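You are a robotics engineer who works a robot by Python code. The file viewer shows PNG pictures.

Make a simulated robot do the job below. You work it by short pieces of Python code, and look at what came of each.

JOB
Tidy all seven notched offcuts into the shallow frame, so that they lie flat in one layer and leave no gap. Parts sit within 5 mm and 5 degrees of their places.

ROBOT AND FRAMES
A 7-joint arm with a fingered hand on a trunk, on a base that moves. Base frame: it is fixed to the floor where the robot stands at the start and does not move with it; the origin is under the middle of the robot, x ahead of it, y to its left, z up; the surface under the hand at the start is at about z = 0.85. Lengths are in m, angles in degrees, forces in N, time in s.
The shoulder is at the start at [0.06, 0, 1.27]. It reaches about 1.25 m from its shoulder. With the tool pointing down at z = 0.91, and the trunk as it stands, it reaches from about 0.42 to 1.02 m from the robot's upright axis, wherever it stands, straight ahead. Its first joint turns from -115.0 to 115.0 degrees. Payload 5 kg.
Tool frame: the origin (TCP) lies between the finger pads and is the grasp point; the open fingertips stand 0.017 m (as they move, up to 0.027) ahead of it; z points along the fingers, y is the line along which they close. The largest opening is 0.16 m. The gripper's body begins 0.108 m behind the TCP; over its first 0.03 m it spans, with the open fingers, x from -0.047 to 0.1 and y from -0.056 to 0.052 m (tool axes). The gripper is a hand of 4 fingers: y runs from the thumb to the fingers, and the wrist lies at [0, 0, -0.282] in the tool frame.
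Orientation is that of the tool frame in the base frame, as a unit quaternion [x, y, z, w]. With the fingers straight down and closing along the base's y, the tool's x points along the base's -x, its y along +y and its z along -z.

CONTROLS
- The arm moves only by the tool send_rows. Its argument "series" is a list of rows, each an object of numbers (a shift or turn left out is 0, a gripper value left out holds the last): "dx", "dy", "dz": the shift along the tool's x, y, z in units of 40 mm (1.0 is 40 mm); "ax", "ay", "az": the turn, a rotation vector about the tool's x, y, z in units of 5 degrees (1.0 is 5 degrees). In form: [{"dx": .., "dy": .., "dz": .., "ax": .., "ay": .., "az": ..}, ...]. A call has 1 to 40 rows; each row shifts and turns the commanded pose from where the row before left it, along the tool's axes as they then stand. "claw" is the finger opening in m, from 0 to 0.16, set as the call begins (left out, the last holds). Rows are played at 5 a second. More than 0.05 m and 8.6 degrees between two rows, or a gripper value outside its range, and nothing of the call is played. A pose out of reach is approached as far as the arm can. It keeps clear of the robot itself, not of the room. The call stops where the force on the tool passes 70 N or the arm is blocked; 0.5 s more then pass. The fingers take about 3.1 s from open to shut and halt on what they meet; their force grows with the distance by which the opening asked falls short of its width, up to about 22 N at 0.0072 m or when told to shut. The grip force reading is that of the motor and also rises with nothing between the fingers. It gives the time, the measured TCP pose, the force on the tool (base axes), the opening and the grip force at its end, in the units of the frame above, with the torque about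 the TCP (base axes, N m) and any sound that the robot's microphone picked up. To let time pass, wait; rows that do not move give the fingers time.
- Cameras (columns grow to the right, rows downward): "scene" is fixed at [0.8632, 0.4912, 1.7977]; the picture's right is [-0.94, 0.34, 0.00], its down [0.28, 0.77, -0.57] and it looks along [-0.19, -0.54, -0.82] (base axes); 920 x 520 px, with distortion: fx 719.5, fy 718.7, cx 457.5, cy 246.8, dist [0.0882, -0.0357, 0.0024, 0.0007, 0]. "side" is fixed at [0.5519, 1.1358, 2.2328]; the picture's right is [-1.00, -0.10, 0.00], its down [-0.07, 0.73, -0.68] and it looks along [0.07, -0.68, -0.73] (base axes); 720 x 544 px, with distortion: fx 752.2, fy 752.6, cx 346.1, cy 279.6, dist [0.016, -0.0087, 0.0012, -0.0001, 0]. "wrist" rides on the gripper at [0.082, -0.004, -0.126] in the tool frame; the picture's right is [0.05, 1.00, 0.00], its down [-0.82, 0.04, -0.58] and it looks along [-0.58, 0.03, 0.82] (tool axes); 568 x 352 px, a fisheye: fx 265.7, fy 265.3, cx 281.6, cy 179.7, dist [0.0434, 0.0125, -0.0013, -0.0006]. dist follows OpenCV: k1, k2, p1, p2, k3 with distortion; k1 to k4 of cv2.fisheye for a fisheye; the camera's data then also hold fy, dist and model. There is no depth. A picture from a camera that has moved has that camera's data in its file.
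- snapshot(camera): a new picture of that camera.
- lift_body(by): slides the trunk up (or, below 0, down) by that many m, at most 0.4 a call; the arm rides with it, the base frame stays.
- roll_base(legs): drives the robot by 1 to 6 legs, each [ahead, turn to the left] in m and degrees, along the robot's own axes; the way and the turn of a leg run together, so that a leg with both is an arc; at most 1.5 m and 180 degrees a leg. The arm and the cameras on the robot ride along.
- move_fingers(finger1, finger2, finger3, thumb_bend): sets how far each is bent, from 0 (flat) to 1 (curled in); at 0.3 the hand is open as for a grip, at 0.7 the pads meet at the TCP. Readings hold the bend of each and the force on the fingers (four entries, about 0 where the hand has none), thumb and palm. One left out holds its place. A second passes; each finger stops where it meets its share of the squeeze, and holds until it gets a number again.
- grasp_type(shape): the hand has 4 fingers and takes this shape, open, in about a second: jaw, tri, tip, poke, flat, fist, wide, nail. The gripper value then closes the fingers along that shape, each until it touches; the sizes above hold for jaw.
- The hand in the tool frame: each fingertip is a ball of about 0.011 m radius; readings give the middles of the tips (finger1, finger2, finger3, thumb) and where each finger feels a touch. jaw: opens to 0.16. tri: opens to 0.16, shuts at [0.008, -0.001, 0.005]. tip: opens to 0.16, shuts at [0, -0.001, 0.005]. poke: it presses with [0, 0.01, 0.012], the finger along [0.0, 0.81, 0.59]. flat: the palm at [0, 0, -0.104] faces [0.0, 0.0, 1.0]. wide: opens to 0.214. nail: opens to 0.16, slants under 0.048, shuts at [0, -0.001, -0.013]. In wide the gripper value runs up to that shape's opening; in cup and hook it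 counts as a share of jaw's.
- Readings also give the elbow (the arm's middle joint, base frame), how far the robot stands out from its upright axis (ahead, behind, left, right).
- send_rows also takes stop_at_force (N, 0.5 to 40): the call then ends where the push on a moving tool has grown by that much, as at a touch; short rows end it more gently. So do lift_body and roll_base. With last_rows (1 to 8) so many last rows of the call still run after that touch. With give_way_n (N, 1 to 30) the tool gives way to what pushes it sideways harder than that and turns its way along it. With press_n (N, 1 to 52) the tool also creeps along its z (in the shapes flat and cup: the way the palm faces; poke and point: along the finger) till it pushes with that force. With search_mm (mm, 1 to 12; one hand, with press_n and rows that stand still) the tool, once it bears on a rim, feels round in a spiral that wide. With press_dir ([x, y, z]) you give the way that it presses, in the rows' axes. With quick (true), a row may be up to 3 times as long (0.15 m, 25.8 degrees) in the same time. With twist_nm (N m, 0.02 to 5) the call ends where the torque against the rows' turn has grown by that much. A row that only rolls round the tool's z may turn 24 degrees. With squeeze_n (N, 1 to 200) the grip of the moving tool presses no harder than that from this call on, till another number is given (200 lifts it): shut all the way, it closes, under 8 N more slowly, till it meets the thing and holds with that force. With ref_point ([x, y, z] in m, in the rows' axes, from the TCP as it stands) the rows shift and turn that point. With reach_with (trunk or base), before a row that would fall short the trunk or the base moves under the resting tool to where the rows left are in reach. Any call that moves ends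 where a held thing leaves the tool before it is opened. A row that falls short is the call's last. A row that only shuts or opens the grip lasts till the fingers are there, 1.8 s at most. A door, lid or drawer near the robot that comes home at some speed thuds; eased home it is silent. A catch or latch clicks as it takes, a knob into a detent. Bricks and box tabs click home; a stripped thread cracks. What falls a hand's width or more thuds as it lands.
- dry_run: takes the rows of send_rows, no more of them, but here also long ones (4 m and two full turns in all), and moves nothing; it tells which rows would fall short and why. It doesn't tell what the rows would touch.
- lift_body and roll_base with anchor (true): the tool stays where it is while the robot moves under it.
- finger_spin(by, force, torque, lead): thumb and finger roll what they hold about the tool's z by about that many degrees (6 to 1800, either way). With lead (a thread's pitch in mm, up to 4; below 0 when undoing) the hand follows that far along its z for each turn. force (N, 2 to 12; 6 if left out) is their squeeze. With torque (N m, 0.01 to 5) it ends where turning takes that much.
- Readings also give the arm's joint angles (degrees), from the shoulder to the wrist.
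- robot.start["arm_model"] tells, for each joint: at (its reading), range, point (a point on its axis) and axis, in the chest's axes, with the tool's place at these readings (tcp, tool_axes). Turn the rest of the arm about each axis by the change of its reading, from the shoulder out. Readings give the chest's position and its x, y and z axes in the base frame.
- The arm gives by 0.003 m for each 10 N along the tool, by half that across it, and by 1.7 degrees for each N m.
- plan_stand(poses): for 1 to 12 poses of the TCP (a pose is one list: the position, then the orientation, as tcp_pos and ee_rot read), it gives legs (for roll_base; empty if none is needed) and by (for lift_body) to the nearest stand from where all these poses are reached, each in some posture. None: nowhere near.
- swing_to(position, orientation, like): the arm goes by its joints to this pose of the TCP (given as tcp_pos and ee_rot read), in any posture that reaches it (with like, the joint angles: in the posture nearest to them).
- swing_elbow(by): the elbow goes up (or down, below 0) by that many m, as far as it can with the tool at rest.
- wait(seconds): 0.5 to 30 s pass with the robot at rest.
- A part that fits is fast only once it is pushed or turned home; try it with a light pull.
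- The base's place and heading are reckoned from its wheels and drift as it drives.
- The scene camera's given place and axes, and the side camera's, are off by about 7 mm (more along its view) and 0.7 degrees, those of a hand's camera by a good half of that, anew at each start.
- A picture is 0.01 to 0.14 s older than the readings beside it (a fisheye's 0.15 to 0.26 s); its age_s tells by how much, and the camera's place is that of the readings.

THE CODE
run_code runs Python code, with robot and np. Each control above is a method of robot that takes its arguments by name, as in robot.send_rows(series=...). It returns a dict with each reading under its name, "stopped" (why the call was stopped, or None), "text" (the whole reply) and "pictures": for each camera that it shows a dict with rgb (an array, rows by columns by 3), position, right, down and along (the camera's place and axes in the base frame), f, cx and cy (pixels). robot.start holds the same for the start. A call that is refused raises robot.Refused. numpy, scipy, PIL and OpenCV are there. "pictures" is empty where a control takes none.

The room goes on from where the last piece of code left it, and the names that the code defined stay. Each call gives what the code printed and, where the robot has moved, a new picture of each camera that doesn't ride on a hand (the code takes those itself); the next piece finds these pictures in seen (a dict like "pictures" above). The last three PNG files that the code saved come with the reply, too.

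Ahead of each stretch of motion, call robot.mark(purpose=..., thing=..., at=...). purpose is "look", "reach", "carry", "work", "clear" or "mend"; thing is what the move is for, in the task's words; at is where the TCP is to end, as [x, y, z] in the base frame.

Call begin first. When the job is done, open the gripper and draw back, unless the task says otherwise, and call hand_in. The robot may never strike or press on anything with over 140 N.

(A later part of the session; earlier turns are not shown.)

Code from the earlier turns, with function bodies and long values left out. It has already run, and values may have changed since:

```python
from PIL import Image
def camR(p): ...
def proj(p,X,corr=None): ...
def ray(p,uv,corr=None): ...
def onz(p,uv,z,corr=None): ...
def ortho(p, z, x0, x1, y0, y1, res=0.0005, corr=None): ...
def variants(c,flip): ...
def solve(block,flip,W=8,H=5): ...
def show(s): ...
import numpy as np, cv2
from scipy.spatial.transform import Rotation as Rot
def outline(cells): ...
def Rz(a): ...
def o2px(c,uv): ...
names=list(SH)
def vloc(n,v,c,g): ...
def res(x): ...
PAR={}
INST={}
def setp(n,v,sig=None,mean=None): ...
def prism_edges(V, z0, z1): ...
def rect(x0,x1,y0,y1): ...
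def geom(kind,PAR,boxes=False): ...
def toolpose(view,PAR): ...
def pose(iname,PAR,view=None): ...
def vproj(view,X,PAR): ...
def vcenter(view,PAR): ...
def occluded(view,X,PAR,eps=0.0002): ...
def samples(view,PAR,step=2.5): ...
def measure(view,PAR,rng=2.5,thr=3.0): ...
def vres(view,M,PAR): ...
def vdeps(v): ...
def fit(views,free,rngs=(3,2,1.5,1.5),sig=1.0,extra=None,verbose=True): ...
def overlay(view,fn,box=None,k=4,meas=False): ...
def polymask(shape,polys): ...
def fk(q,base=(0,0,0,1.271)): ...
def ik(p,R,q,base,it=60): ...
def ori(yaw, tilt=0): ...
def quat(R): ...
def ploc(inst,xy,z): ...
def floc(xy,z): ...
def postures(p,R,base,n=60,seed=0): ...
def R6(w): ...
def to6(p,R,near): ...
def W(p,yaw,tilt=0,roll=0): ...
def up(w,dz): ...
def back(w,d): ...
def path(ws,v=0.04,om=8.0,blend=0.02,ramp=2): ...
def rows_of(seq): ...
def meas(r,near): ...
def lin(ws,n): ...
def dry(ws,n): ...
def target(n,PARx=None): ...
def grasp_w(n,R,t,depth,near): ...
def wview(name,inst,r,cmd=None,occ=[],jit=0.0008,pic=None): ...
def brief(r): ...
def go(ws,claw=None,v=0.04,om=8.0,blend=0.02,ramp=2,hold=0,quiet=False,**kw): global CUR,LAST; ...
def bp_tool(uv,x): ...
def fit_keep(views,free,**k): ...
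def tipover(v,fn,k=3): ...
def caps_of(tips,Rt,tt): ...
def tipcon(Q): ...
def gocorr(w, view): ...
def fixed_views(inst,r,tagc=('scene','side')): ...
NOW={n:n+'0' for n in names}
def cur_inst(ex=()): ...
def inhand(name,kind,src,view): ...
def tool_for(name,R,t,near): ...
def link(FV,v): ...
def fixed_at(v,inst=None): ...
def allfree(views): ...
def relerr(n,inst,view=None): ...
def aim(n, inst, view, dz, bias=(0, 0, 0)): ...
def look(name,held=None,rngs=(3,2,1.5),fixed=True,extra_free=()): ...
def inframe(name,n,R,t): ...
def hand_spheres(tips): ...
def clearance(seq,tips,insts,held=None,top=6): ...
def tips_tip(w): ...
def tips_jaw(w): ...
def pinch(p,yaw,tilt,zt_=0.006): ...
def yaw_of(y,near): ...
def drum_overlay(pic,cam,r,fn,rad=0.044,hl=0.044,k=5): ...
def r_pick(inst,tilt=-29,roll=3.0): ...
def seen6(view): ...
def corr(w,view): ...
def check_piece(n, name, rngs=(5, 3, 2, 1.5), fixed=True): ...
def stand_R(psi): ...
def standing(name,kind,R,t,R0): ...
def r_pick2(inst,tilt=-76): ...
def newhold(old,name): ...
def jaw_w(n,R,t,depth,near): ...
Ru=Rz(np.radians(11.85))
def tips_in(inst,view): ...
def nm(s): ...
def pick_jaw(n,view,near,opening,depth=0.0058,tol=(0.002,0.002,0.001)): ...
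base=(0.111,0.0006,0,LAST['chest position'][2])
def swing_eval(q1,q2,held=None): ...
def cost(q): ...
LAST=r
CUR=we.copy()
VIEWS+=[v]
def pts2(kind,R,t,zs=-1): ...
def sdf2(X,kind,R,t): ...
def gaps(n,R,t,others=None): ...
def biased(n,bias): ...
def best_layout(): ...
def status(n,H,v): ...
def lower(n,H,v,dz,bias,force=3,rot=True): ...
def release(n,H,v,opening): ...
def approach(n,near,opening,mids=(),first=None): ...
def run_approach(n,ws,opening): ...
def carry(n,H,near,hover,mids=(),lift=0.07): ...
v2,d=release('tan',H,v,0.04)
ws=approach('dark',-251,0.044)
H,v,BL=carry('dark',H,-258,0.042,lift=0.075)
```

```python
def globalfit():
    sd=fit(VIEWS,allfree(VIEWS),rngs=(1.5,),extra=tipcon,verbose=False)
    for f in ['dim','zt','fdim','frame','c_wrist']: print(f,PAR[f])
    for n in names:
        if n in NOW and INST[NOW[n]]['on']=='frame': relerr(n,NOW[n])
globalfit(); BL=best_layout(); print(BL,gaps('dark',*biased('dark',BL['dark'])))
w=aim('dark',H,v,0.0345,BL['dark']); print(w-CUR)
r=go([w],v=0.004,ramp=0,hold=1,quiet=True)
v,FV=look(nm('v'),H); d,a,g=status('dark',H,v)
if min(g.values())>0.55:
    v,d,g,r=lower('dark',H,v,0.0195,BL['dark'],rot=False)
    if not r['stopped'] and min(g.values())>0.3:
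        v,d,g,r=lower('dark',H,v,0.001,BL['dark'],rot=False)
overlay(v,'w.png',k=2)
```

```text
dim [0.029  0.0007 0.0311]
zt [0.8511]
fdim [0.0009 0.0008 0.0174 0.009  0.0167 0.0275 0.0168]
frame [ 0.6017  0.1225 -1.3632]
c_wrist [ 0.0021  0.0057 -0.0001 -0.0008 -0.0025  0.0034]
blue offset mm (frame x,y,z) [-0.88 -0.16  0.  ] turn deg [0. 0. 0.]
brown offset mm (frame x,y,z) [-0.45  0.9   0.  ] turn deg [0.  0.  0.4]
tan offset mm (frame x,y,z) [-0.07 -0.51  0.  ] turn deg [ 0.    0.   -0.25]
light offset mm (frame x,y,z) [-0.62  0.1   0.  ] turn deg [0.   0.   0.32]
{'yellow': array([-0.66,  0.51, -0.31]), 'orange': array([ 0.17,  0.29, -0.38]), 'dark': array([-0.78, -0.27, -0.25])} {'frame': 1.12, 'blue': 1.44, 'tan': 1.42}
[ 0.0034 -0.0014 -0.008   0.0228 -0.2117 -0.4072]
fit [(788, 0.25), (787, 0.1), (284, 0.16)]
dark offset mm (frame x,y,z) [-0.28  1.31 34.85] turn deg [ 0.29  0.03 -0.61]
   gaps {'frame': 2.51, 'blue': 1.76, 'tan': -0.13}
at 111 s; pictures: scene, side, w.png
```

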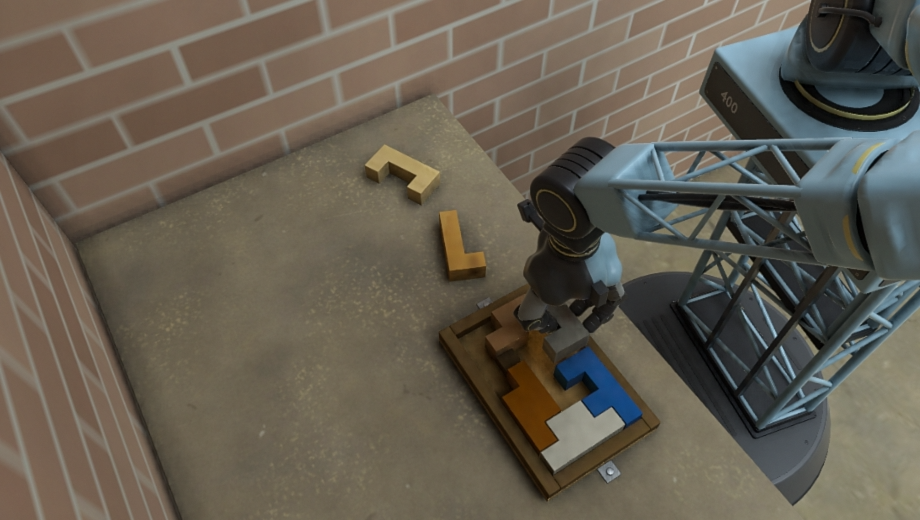

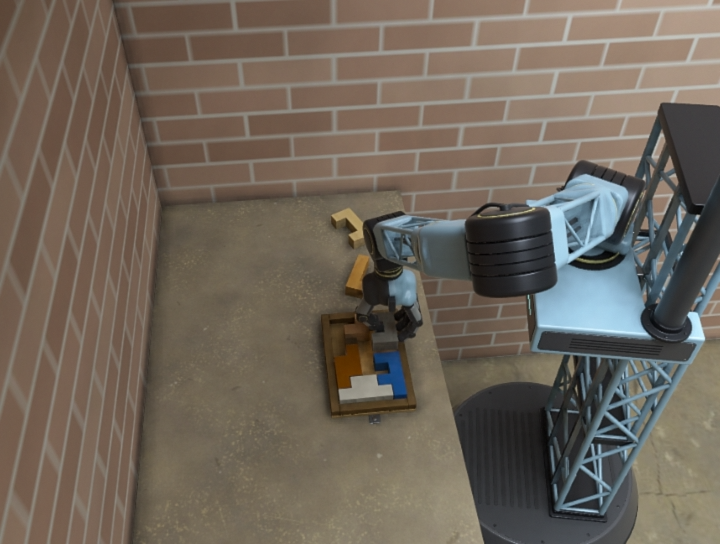

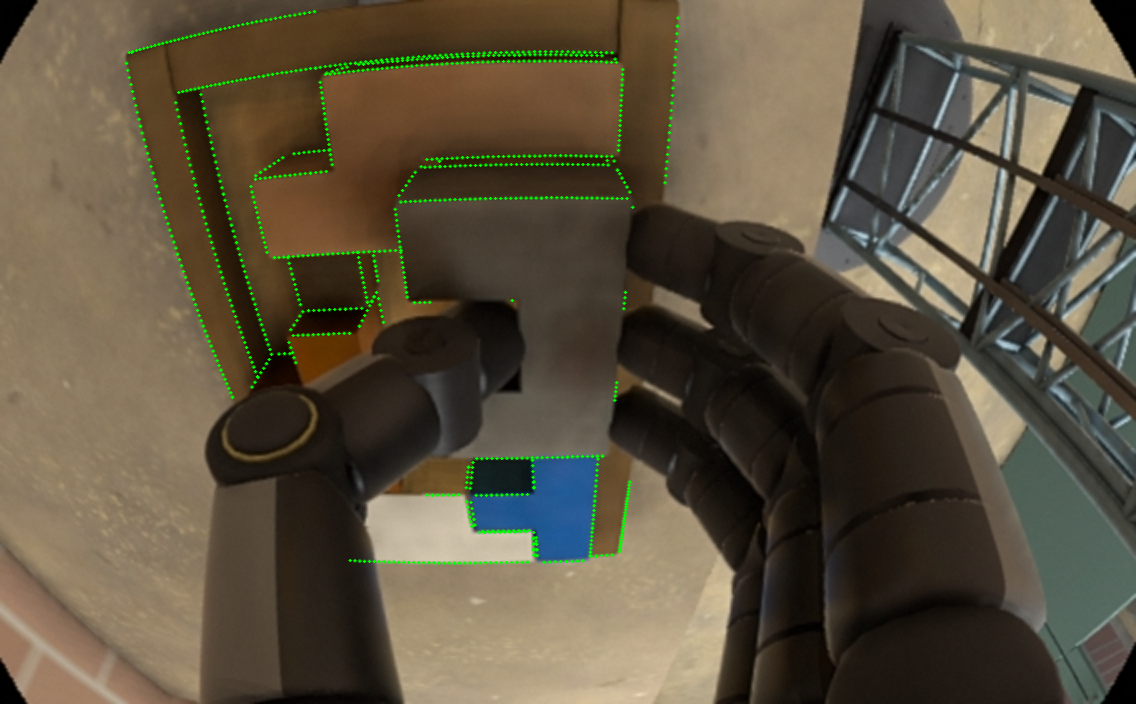

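```python
w=aim('dark',H,v,0.033,BL['dark']); dw=w-CUR; dw[[0,1,3,4,5]]*=0.85; print(dw)
r=go([CUR+dw],v=0.004,ramp=0,hold=1,quiet=True)
v,FV=look(nm('v'),H); d,a,g=status('dark',H,v)
if min(g.values())>0.5:
    v,d,g,r=lower('dark',H,v,0.0195,BL['dark'],rot=False)
    if not r['stopped'] and min(g.values())>0.3:
        v,d,g,r=lower('dark',H,v,0.001,BL['dark'],rot=False)
overlay(v,'w.png',k=2)
```

```text
[-0.0013  0.0001 -0.0018  0.3052 -0.0344 -0.2472]
fit [(798, 0.21), (791, 0.1), (291, 0.17)]
dark offset mm (frame x,y,z) [-0.94 -0.08 31.73] turn deg [-0.56  0.37  0.09]
   gaps {'frame': 1.28, 'blue': 1.26, 'tan': 1.13}
dark offset mm (frame x,y,z) [-0.94 -0.08 31.73] turn deg [-0.56  0.37  0.09]
t 113.3 None [-0.2, 0.1, -0.6] [4.3, 3.8, 3.7, 0.0, 11.6, 0.0]
fit [(796, 0.2), (789, 0.11), (290, 0.17)]
dark offset mm (frame x,y,z) [-1.14 -0.46 19.85] turn deg [-0.46  0.59  0.01]
   gaps {'frame': 0.99, 'blue': 1.04, 'tan': 1.54}
dark offset mm (frame x,y,z) [-1.14 -0.46 19.85] turn deg [-0.46  0.59  0.01]
t 115.1 stopped in row 5: the force on the tool changed by as much as was asked; the commanded pose now lies on the row's line, as far along as the tool got [-0.5, -0.3, -0.6] [4.2, 3.7, 3.3, 0.1, 11.3, 0.0]
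fit [(799, 0.22), (754, 0.11), (272, 0.17)]
dark offset mm (frame x,y,z) [0.28 0.48 0.05] turn deg [-1.45 -1.11  0.17]
   gaps {'frame': 1.53, 'blue': 2.85, 'tan': 0.51}
at 115 s; pictures: scene, side, w.png
```

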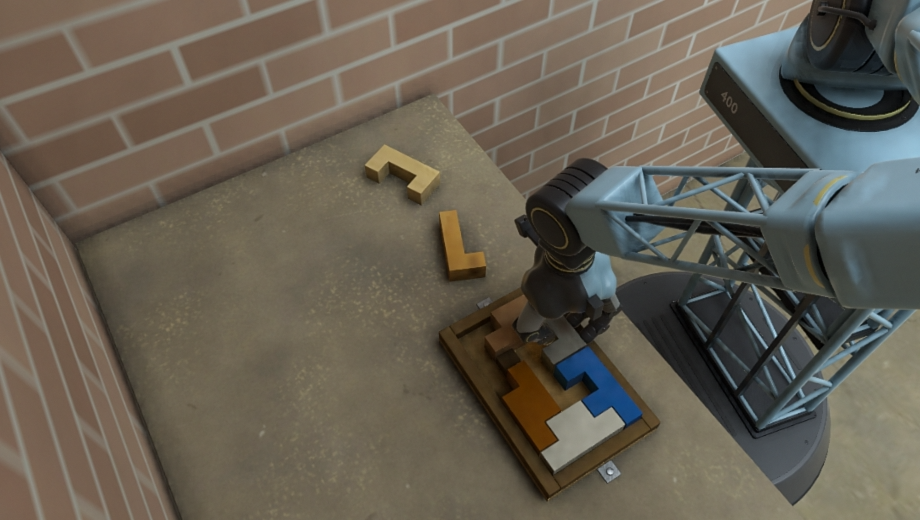

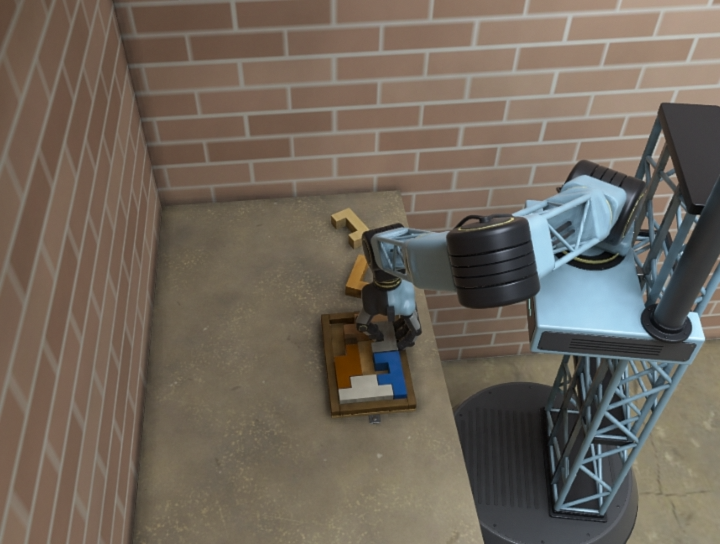

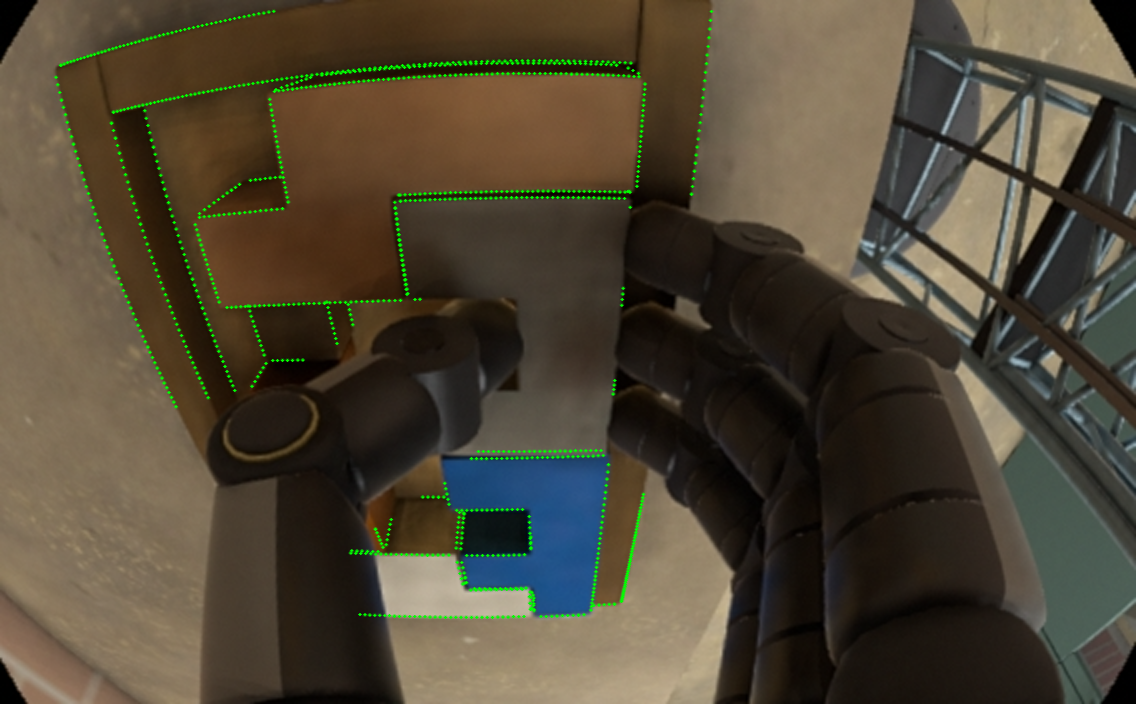

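```python
vh=[x for x in VIEWS if H in x['inst'] and x['cam']=='wrist'][-1]
fit([vh],[H],rngs=(3,2,1.5)); print(PAR[H])
vv=dict(v); vv['inst']=cur_inst(); vv['occ']=[H]
fit([vv],[v['jit']],rngs=(2,1.5)); status('dark',H,v)
overlay(v,'w.png',(180,70,350,260),8)
Image.fromarray(v['pic']['rgb'][70:260,180:350]).resize((1360,1520),Image.BICUBIC).save('a.png')
```

```text
fit [(722, 0.18)]
[ 0.017   0.0035 -0.0296  0.0001 -0.015   0.0139]
fit [(757, 0.23)]
dark offset mm (frame x,y,z) [0.17 0.43 2.31] turn deg [-0.24  0.09  0.07]
   gaps {'frame': 1.88, 'blue': 2.45, 'tan': 0.54}
at 115 s; pictures: w.png, a.png
```

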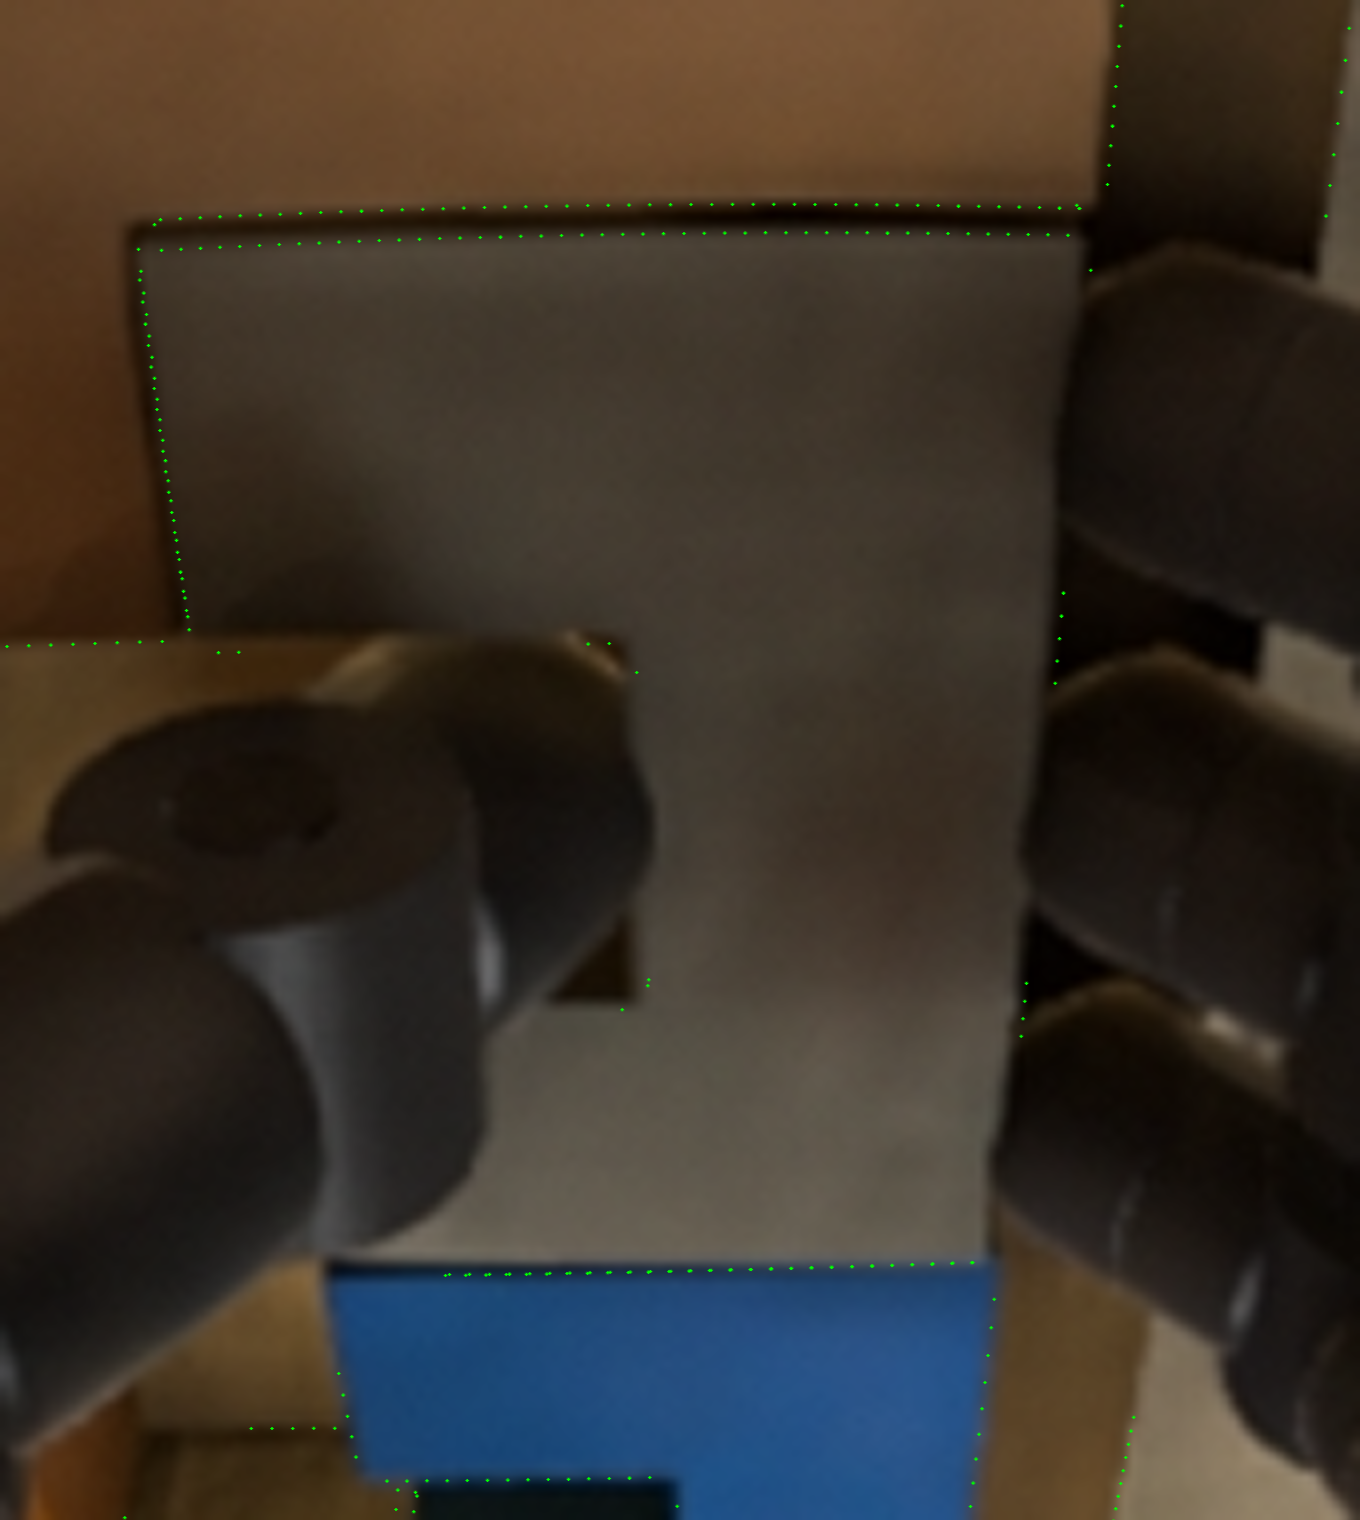

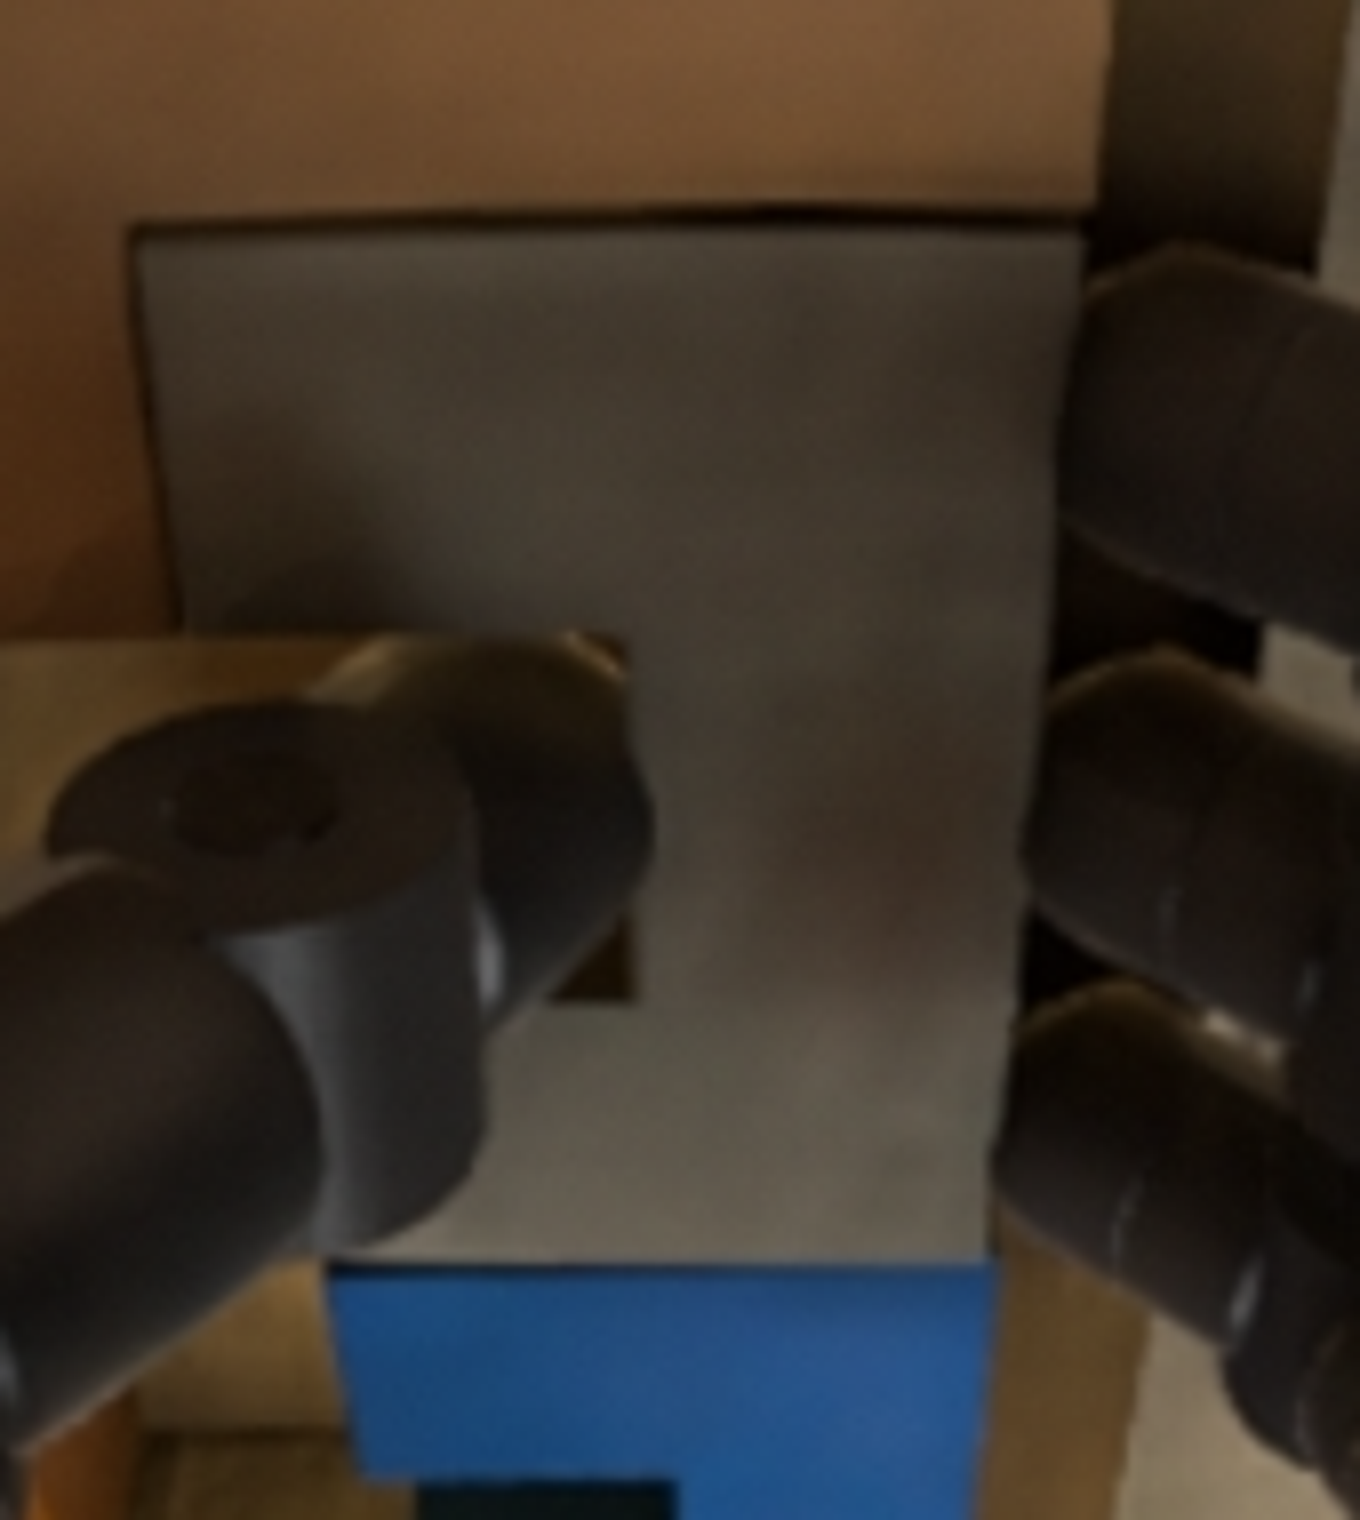

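```python
Rf,_=pose('frame',PAR)
w=CUR.copy(); w[:3]+=Rf@np.array([-0.0011,-0.0008,0.0003])
r=go([w],v=0.004,ramp=0,hold=1)
v=wview(nm('v'),cur_inst(),LAST,occ=[H],jit=0.0015); fit([v],[v['jit']],rngs=(3,2,1.5)); v['inst']=cur_inst()+[H]; v['occ']=[]
d,a,g=status('dark',H,v)
overlay(v,'w.png',(180,70,350,260),7)
```

```text
t 115.9 stop None tcp [   0.5537    0.0667    0.8945 -259.9225    0.3418   -3.875 ] F [0.6, -0.2, -0.7] T [-0.04, 0.01, 0.01] w 0.0253 gf 15.4 ff [4.2, 3.8, 3.3, 0.1, 11.2, 0.0]
   tips [[0.0305, 0.0219, 0.0061], [0.0007, 0.022, 0.0056], [-0.0299, 0.0235, 0.0061], [0.0002, -0.0251, 0.0045]] q [-62.2, 62.9, -58.9, 139.2, 89.0, 51.0, 102.1]
    touch: [[0.0289, 0.0121, 0.0048], [-0.0003, 0.0132, 0.006], [-0.0306, 0.0144, 0.0051], [0.0002, -0.0153, 0.0039]]
    joints allow a turn about the tool's z of: [70.0, -270.0]
   cmd [   0.554     0.0676    0.8941 -259.9225    0.3418   -3.875 ]
fit [(721, 0.26)]
dark offset mm (frame x,y,z) [-0.02 -0.68  3.05] turn deg [-0.26 -0.06  0.03]
   gaps {'frame': 0.8, 'blue': 2.33, 'tan': 1.14}
at 116 s; pictures: scene, side, w.png
```

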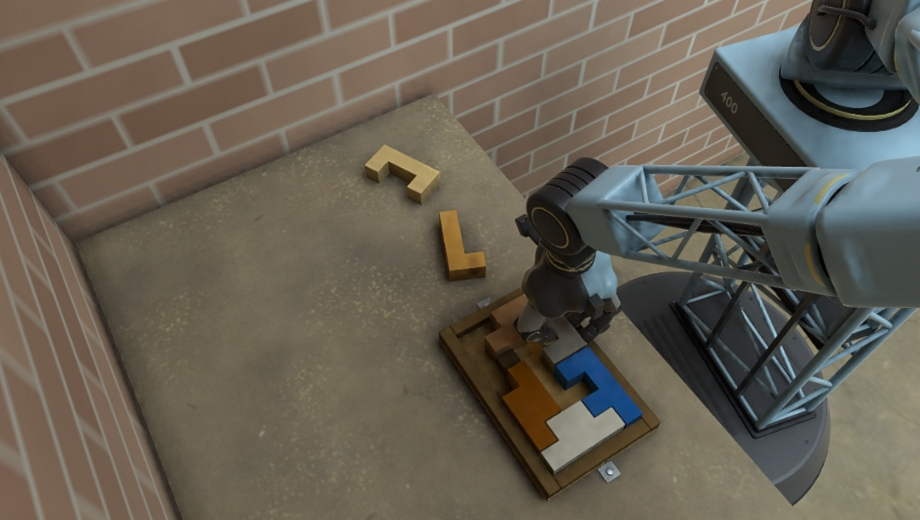

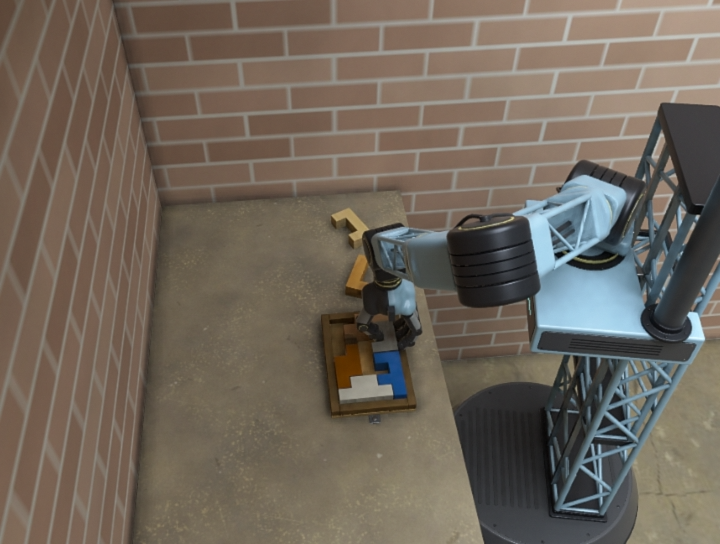

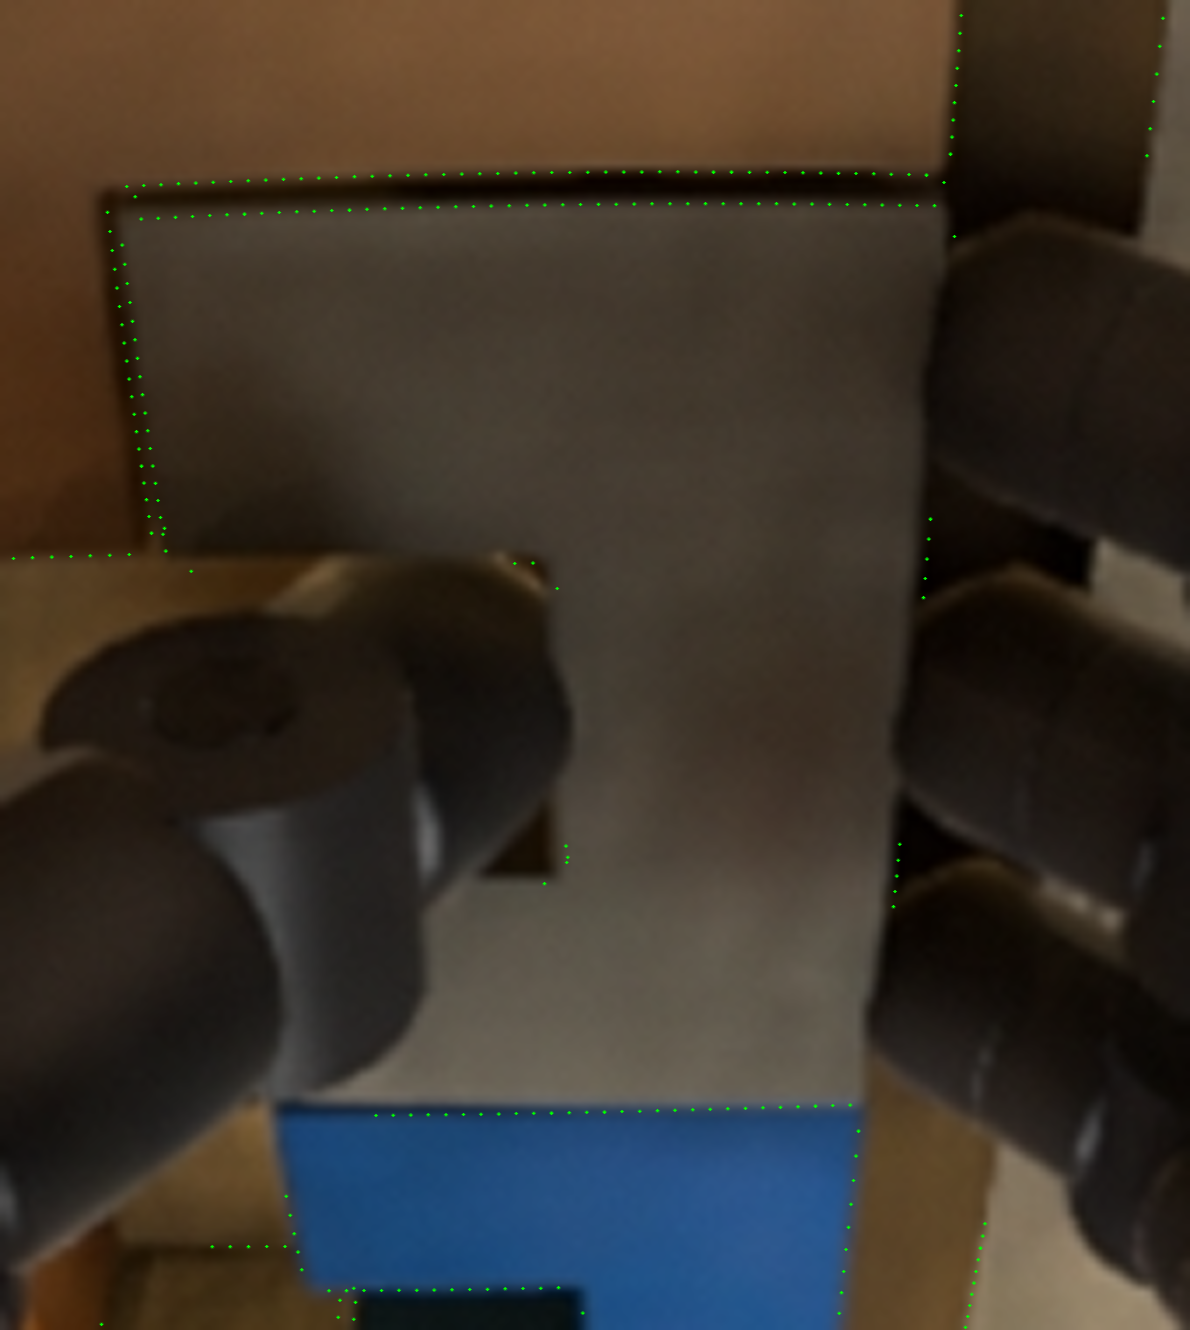

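```python
w=CUR.copy(); w[:3]+=Rf@np.array([-0.0011,0,-0.0003])
r=go([w],v=0.004,ramp=0,hold=1,quiet=True); print(r['ft_force'])
v=wview(nm('v'),cur_inst(),LAST,occ=[H],jit=0.0015); fit([v],[v['jit']],rngs=(3,2,1.5)); v['inst']=cur_inst()+[H]; v['occ']=[]
d,a,g=status('dark',H,v)
overlay(v,'w.png',(180,70,350,260),7)
if -1.9<d[0]<-0.6:
    v2,d=release('dark',H,v,0.04)
```

```text
[0.1, 0.2, -1.6]
fit [(727, 0.23)]
dark offset mm (frame x,y,z) [-1.3  -0.4   2.97] turn deg [-0.33  0.04  0.02]
   gaps {'frame': 1.07, 'blue': 1.03, 'tan': 1.44}
[0.1, 0.1, 0.0, 0.0, 0.0, 0.0] [-0.2, -0.3, 0.6]
fit [(867, 0.2), (757, 0.1), (272, 0.17)]
dark offset mm (frame x,y,z) [-1.98 -0.25  0.  ] turn deg [ 0.    0.   -0.27]
{'frame': 1.12, 'blue': 0.23, 'tan': 1.41}
at 118 s; pictures: scene, side, w.png, a.png
```

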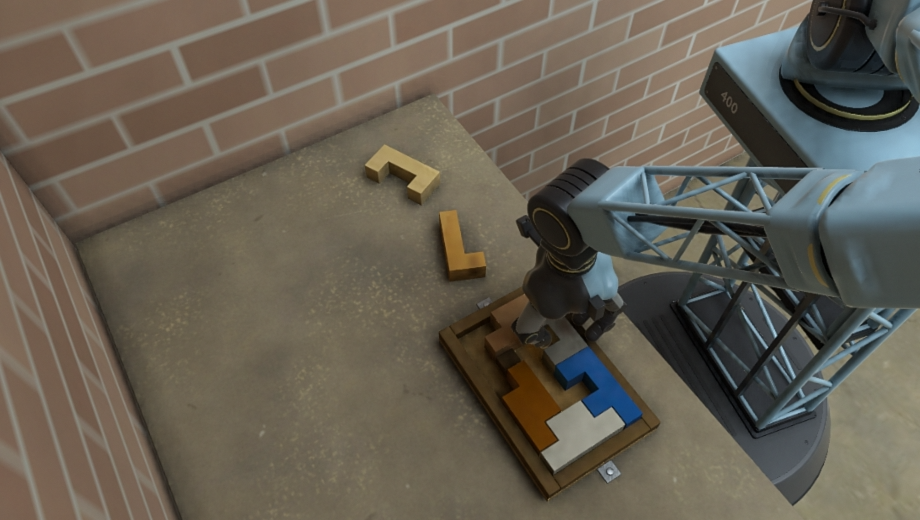

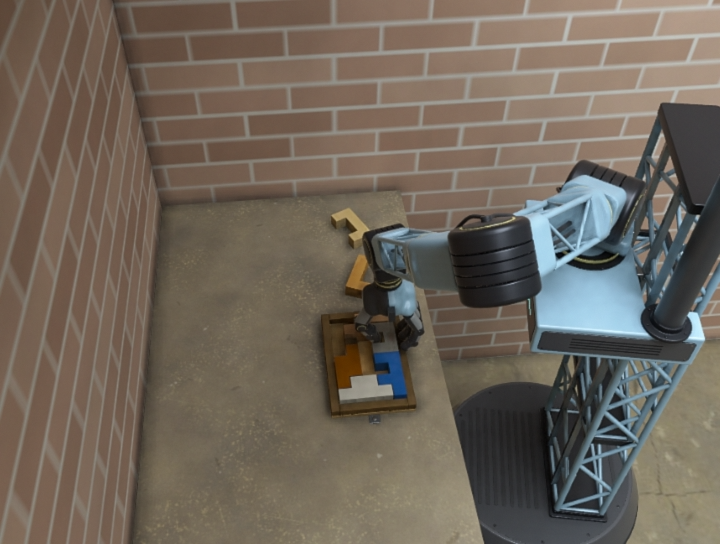

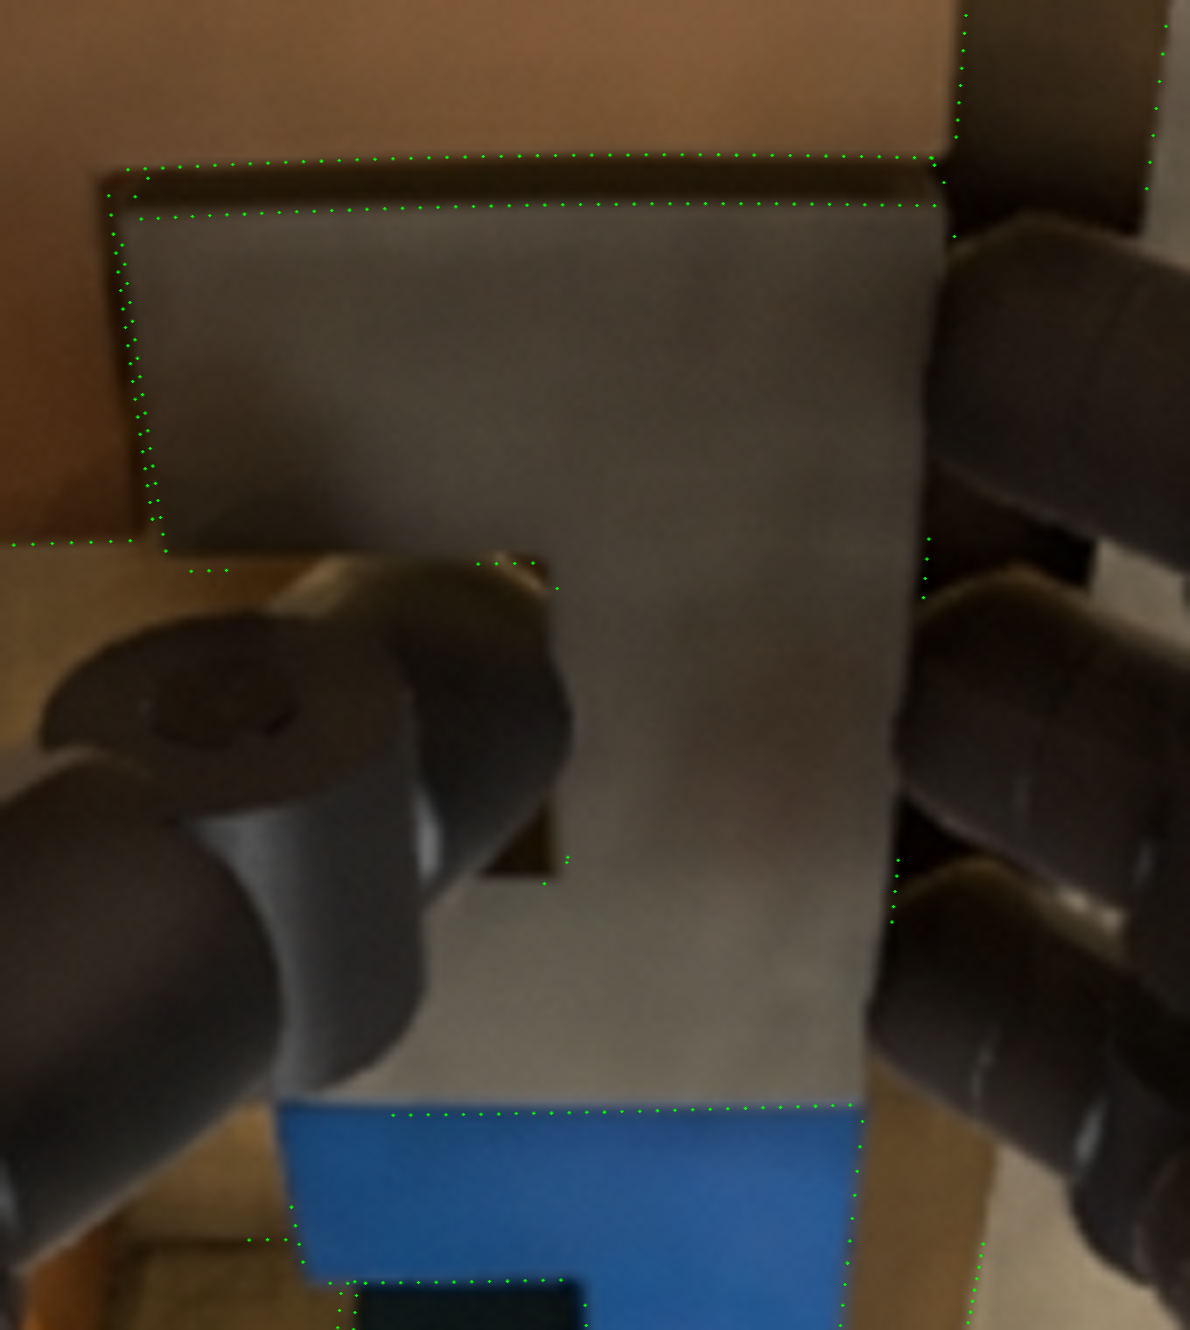

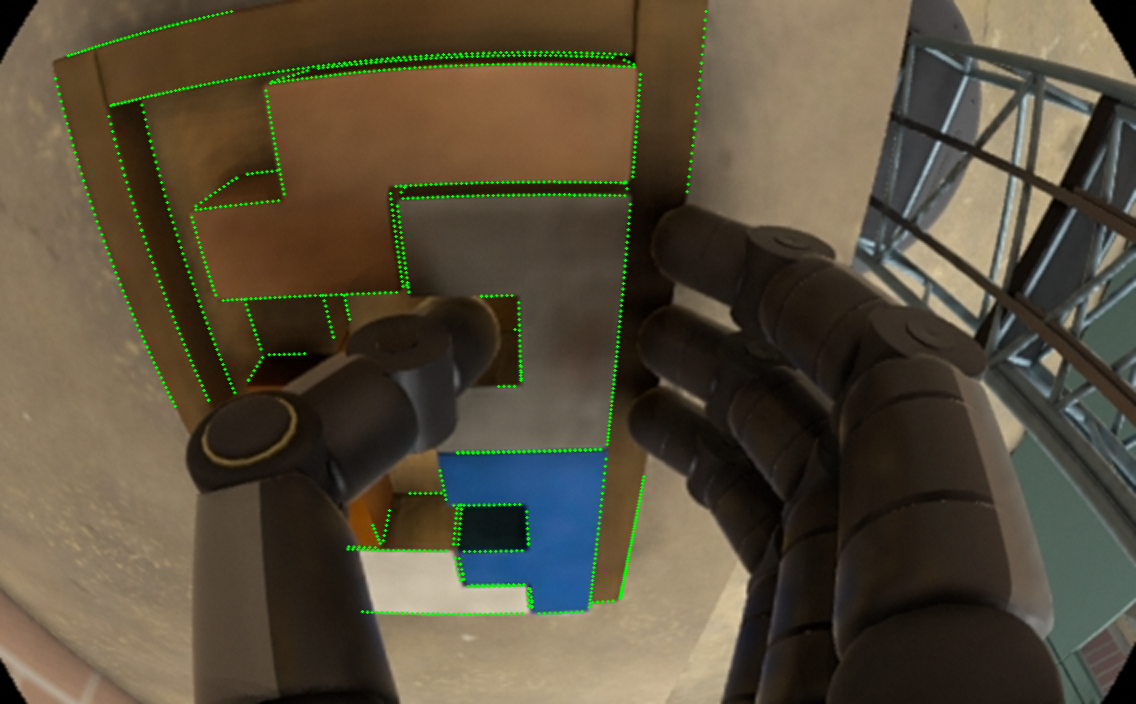

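```python
def sim(q,seq,k=0.0,qref=None,sub=3):
    q=np.array(q,float); out=[]
    for a,b_ in zip(seq[:-1],seq[1:]):
        for s in range(1,sub+1):
            w=a+(b_-a)*s/sub
            if k:
                t,Rc,pts,axs=fk(q,base); J=np.vstack([np.cross(axs,t-pts).T,0.3*axs.T]); n=np.linalg.svd(J)[2][-1]
                q=q+k*n*(n@(qref-q))
            q,e=ik(w[:3],R6(w),q,base,8)
        out.append(q.copy())
    return np.array(out)
qref=np.array([0,50,0,100,0,30,0.])
tests=[([-48.0,85.4,-25.1,42.1,-10.1,99.0,49.3],[W([0.82,0.3389,0.896],-101.85,56.9),W([0.816,0.328,0.911],-101.3,-9.5),W([0.8127,0.3178,0.9044],-100.7,-76)],[40.0,92.2,56.1,103.9,46.3,20.9,-62.4]),
([39.8,93.0,55.6,103.1,45.8,21.4,-62.6],[W([0.8133,0.3168,0.897],-100.8,-76),W([0.8133,0.3168,0.957],-100.8,-70),W([0.66,0.193,0.975],-164,8.5),W([0.6516,0.183,0.916],-168.5,14.4)],[31.2,76.5,69.9,115.5,108.7,-71.5,-26.0]),
([13.1,80.3,13.3,41.1,-50.2,67.0,-155.2],[W([1.0587,-0.2825,0.8775],79,-32),W([1.047,-0.2825,0.9375],79,-32),W([0.95,-0.16,0.98],60,-12),W([0.86,0.14,0.99],-40,22),W([0.82,0.34,0.967],-102,57),W([0.82,0.34,0.909],-102,57)],[-48.0,84.4,-25.2,42.3,-10.2,99.8,48.4]),
([-10.2,68.4,-52.7,96.9,68.1,50.6,-0.9],[W([0.803,-0.306,0.881],-161),W([0.803,-0.306,0.951],-161),W([0.592,0.017,0.96],-168),W([0.592,0.017,0.917],-168)],[-50.0,51.1,-51.6,138.3,83.9,34.5,7.3])]
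for q0,ws,q1_ in tests:
    print('real',q1_); print(' sim',sim(q0,path(ws))[-1].round(0))
print(LAST['joint angles'])
```

```text
real [40.0, 92.2, 56.1, 103.9, 46.3, 20.9, -62.4]
 sim [ 45. 102.  65. 103.   6.  16. -29.]
real [31.2, 76.5, 69.9, 115.5, 108.7, -71.5, -26.0]
 sim [ 30.  76.  69. 115. 109. -71. -26.]
real [-48.0, 84.4, -25.2, 42.3, -10.2, 99.8, 48.4]
 sim [-53.  88. -41.  43.   4.  99.  43.]
real [-50.0, 51.1, -51.6, 138.3, 83.9, 34.5, 7.3]
 sim [-47.  51. -50. 138.  84.  37.   5.]
[-62.4, 62.9, -58.8, 139.2, 89.1, 50.9, 102.3]
at 118 s; pictures: none, as the robot has not moved
```

```python
globalfit(); zt=PAR['zt'][0]; BL=best_layout(); print(BL,gaps('yellow',*biased('yellow',BL['yellow'])),gaps('orange',*biased('orange',BL['orange'])))
def l_pick(R,t,tilt=-24,s=0.068):
    c,g,h=PAR['dim']; return pinch(t+R@[-2*c+g+s,0.5*c,0.0225-h/2],yaw_of(R[:,1],-100),tilt)
def stand_L(psi):
    y=np.array([-np.sin(np.radians(psi)),np.cos(np.radians(psi)),0]); x=np.array([0,0,1.]); return np.c_[x,y,np.cross(x,y)]
def l_pick2(R,t,tilt=-88,depth=0.006):
    c,g,h=PAR['dim']; w=W(t+R@[0.5*c,0.5*c,depth-h/2],yaw_of(R[:,1],-100),tilt)
    Rt=R6(w)@Rot.from_rotvec([-0.002/0.0507,0,0]).as_matrix(); return back(to6(w[:3],Rt,w[3]),0.005)
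def tmp_hold(kind,w,R,t):
    INST['tmpH']=dict(kind=kind,on='hand',R0=R6(w).T@R); setp('tmpH',np.r_[0,0,0,R6(w).T@(t-w[:3])])
hl=2*PAR['dim'][0]-PAR['dim'][1]
def elb(Q): 
    E=np.array([fk(q,base)[2][3] for q in Q])@Ru; return f'elbow vmin {E[:,1].min():.2f} zmin {E[:,2].min():.2f} end {Q[-1].round(0)}'
pk=l_pick(*pose(NOW['orange'],PAR)); print(pk)
segA=path([CUR,up(CUR,0.075),up(pk,0.09),up(pk,0.045),pk]); QA=sim(LAST['joint angles'],segA); print(elb(QA))
gC=jaw_w('yellow',*pose(NOW['yellow'],PAR),0.006,-232)
for S,psi in (([0.84,0.0],-100),([0.84,0.12],-100),([0.84,0.12],-80),([0.83,0.3],-100),([0.86,0.05],-70),([0.80,-0.08],-125)):
    tmp_hold('orange',pk,*pose(NOW['orange'],PAR)); tS=np.r_[S,zt+hl]
    s1=tool_for('tmpH',stand_L(psi),tS,psi); s2=l_pick2(stand_L(psi),tS)
    segB=path([pk,up(pk,0.07),up(s1,0.05),s1]); QB=sim(QA[-1],segB)
    segC=path([s1,s2]); QC=sim(QB[-1],segC)
    tmp_hold('orange',s2,stand_L(psi),tS); b=tool_for('tmpH',*target('orange'),-78)
    segD=path([s2,up(s2,0.06),up(b,0.10),b]); QD=sim(QC[-1],segD)
    segE=path([b,up(b,0.07),up(gC,0.08),gC]); QE=sim(QD[-1],segE)
    print(S,psi); [print('   ',elb(Q)) for Q in (QB,QC,QD,QE)]
print(b,gC)
```

```text
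dim [0.029  0.0007 0.0312]
zt [0.8512]
fdim [0.0009 0.0008 0.0174 0.009  0.0167 0.0274 0.0168]
frame [ 0.6017  0.1225 -1.3634]
c_wrist [ 0.0021  0.0058 -0.0001 -0.0008 -0.0025  0.0034]
blue offset mm (frame x,y,z) [-0.88 -0.18  0.  ] turn deg [0.   0.   0.01]
brown offset mm (frame x,y,z) [-0.46  0.92  0.  ] turn deg [0.  0.  0.4]
tan offset mm (frame x,y,z) [-0.01 -0.39  0.  ] turn deg [ 0.    0.   -0.21]
light offset mm (frame x,y,z) [-0.63  0.09  0.  ] turn deg [0.   0.   0.33]
dark offset mm (frame x,y,z) [-1.91 -0.25  0.  ] turn deg [ 0.    0.   -0.25]
{'yellow': array([-1.07,  0.53, -0.56]), 'orange': array([ 0.19,  0.32, -0.35])} {'frame': 1.39, 'blue': 0.99, 'brown': 1.09, 'light': 0.85, 'tan': 2.35, 'dark': 0.76} {'frame': 0.9, 'brown': 0.65, 'tan': 1.38}
[   0.6428   -0.1467    0.8791 -101.1506  -24.        0.    ]
elbow vmin -0.03 zmin 1.43 end [-16.  69. -56. 123.  89.  75. -89.]
[0.84, 0.0] -100
    elbow vmin -0.03 zmin 1.11 end [-58. 109. -87.  76.  41.  78.   3.]
    elbow vmin -0.20 zmin 1.12 end [  4.  81. -29.  85. 100. 115. -72.]
    elbow vmin -0.19 zmin 1.33 end [-62.  68. -61. 128.  90.  52. -72.]
    elbow vmin -0.01 zmin 1.33 end [-19.  81. -70. 114.  88.  67.  51.]
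[0.84, 0.12] -100
    elbow vmin -0.03 zmin 1.13 end [-60. 106. -86.  65.  38.  89.  11.]
    elbow vmin -0.10 zmin 1.14 end [ -7.  79. -29.  92. 109. 113. -73.]
    elbow vmin -0.10 zmin 1.34 end [-65.  72. -65. 128.  92.  57. -72.]
    elbow vmin -0.00 zmin 1.32 end [-20.  83. -72. 114.  89.  69.  50.]
[0.84, 0.12] -80
    elbow vmin -0.03 zmin 1.10 end [-73. 110. -87.  82.  43.  69.  -3.]
    elbow vmin -0.13 zmin 1.11 end [ -3.  83. -26.  75.  92. 115. -68.]
    elbow vmin -0.13 zmin 1.31 end [-60.  64. -58. 128.  88.  47. -72.]
    elbow vmin -0.02 zmin 1.35 end [-19.  79. -68. 114.  86.  65.  51.]
[0.83, 0.3] -100
    elbow vmin -0.03 zmin 1.15 end [-55. 103. -84.  34.  35. 110.  27.]
    elbow vmin 0.05 zmin 1.16 end [-24.  78. -29.  98. 125. 109. -70.]
    elbow vmin 0.05 zmin 1.35 end [-67.  77. -69. 128.  94.  63. -72.]
    elbow vmin 0.00 zmin 1.30 end [-21.  86. -74. 114.  91.  72.  50.]
[0.86, 0.05] -70
    elbow vmin -0.03 zmin 1.07 end [-74. 113. -86.  93.  52.  53. -16.]
    elbow vmin -0.23 zmin 1.09 end [  9.  87. -14.  55.  73. 115. -59.]
    elbow vmin -0.23 zmin 1.27 end [-42.  49. -35. 128.  73.  25. -66.]
    elbow vmin -0.05 zmin 1.41 end [-15.  71. -61. 114.  80.  55.  52.]
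[0.8, -0.08] -125
    elbow vmin -0.03 zmin 1.13 end [-44. 106. -85.  69.  39.  93.  13.]
    elbow vmin -0.23 zmin 1.14 end [  9.  78. -30. 104. 113. 115. -80.]
    elbow vmin -0.23 zmin 1.35 end [-63.  70. -63. 128.  91.  54. -72.]
    elbow vmin -0.01 zmin 1.33 end [-20.  82. -71. 114.  88.  68.  51.]
[  0.6673   0.092    0.8903 -78.0375   2.0016  -2.2588] [   0.6652   -0.31      0.8813 -232.6525    0.       -2.2602]
at 118 s; pictures: none, as the robot has not moved
```

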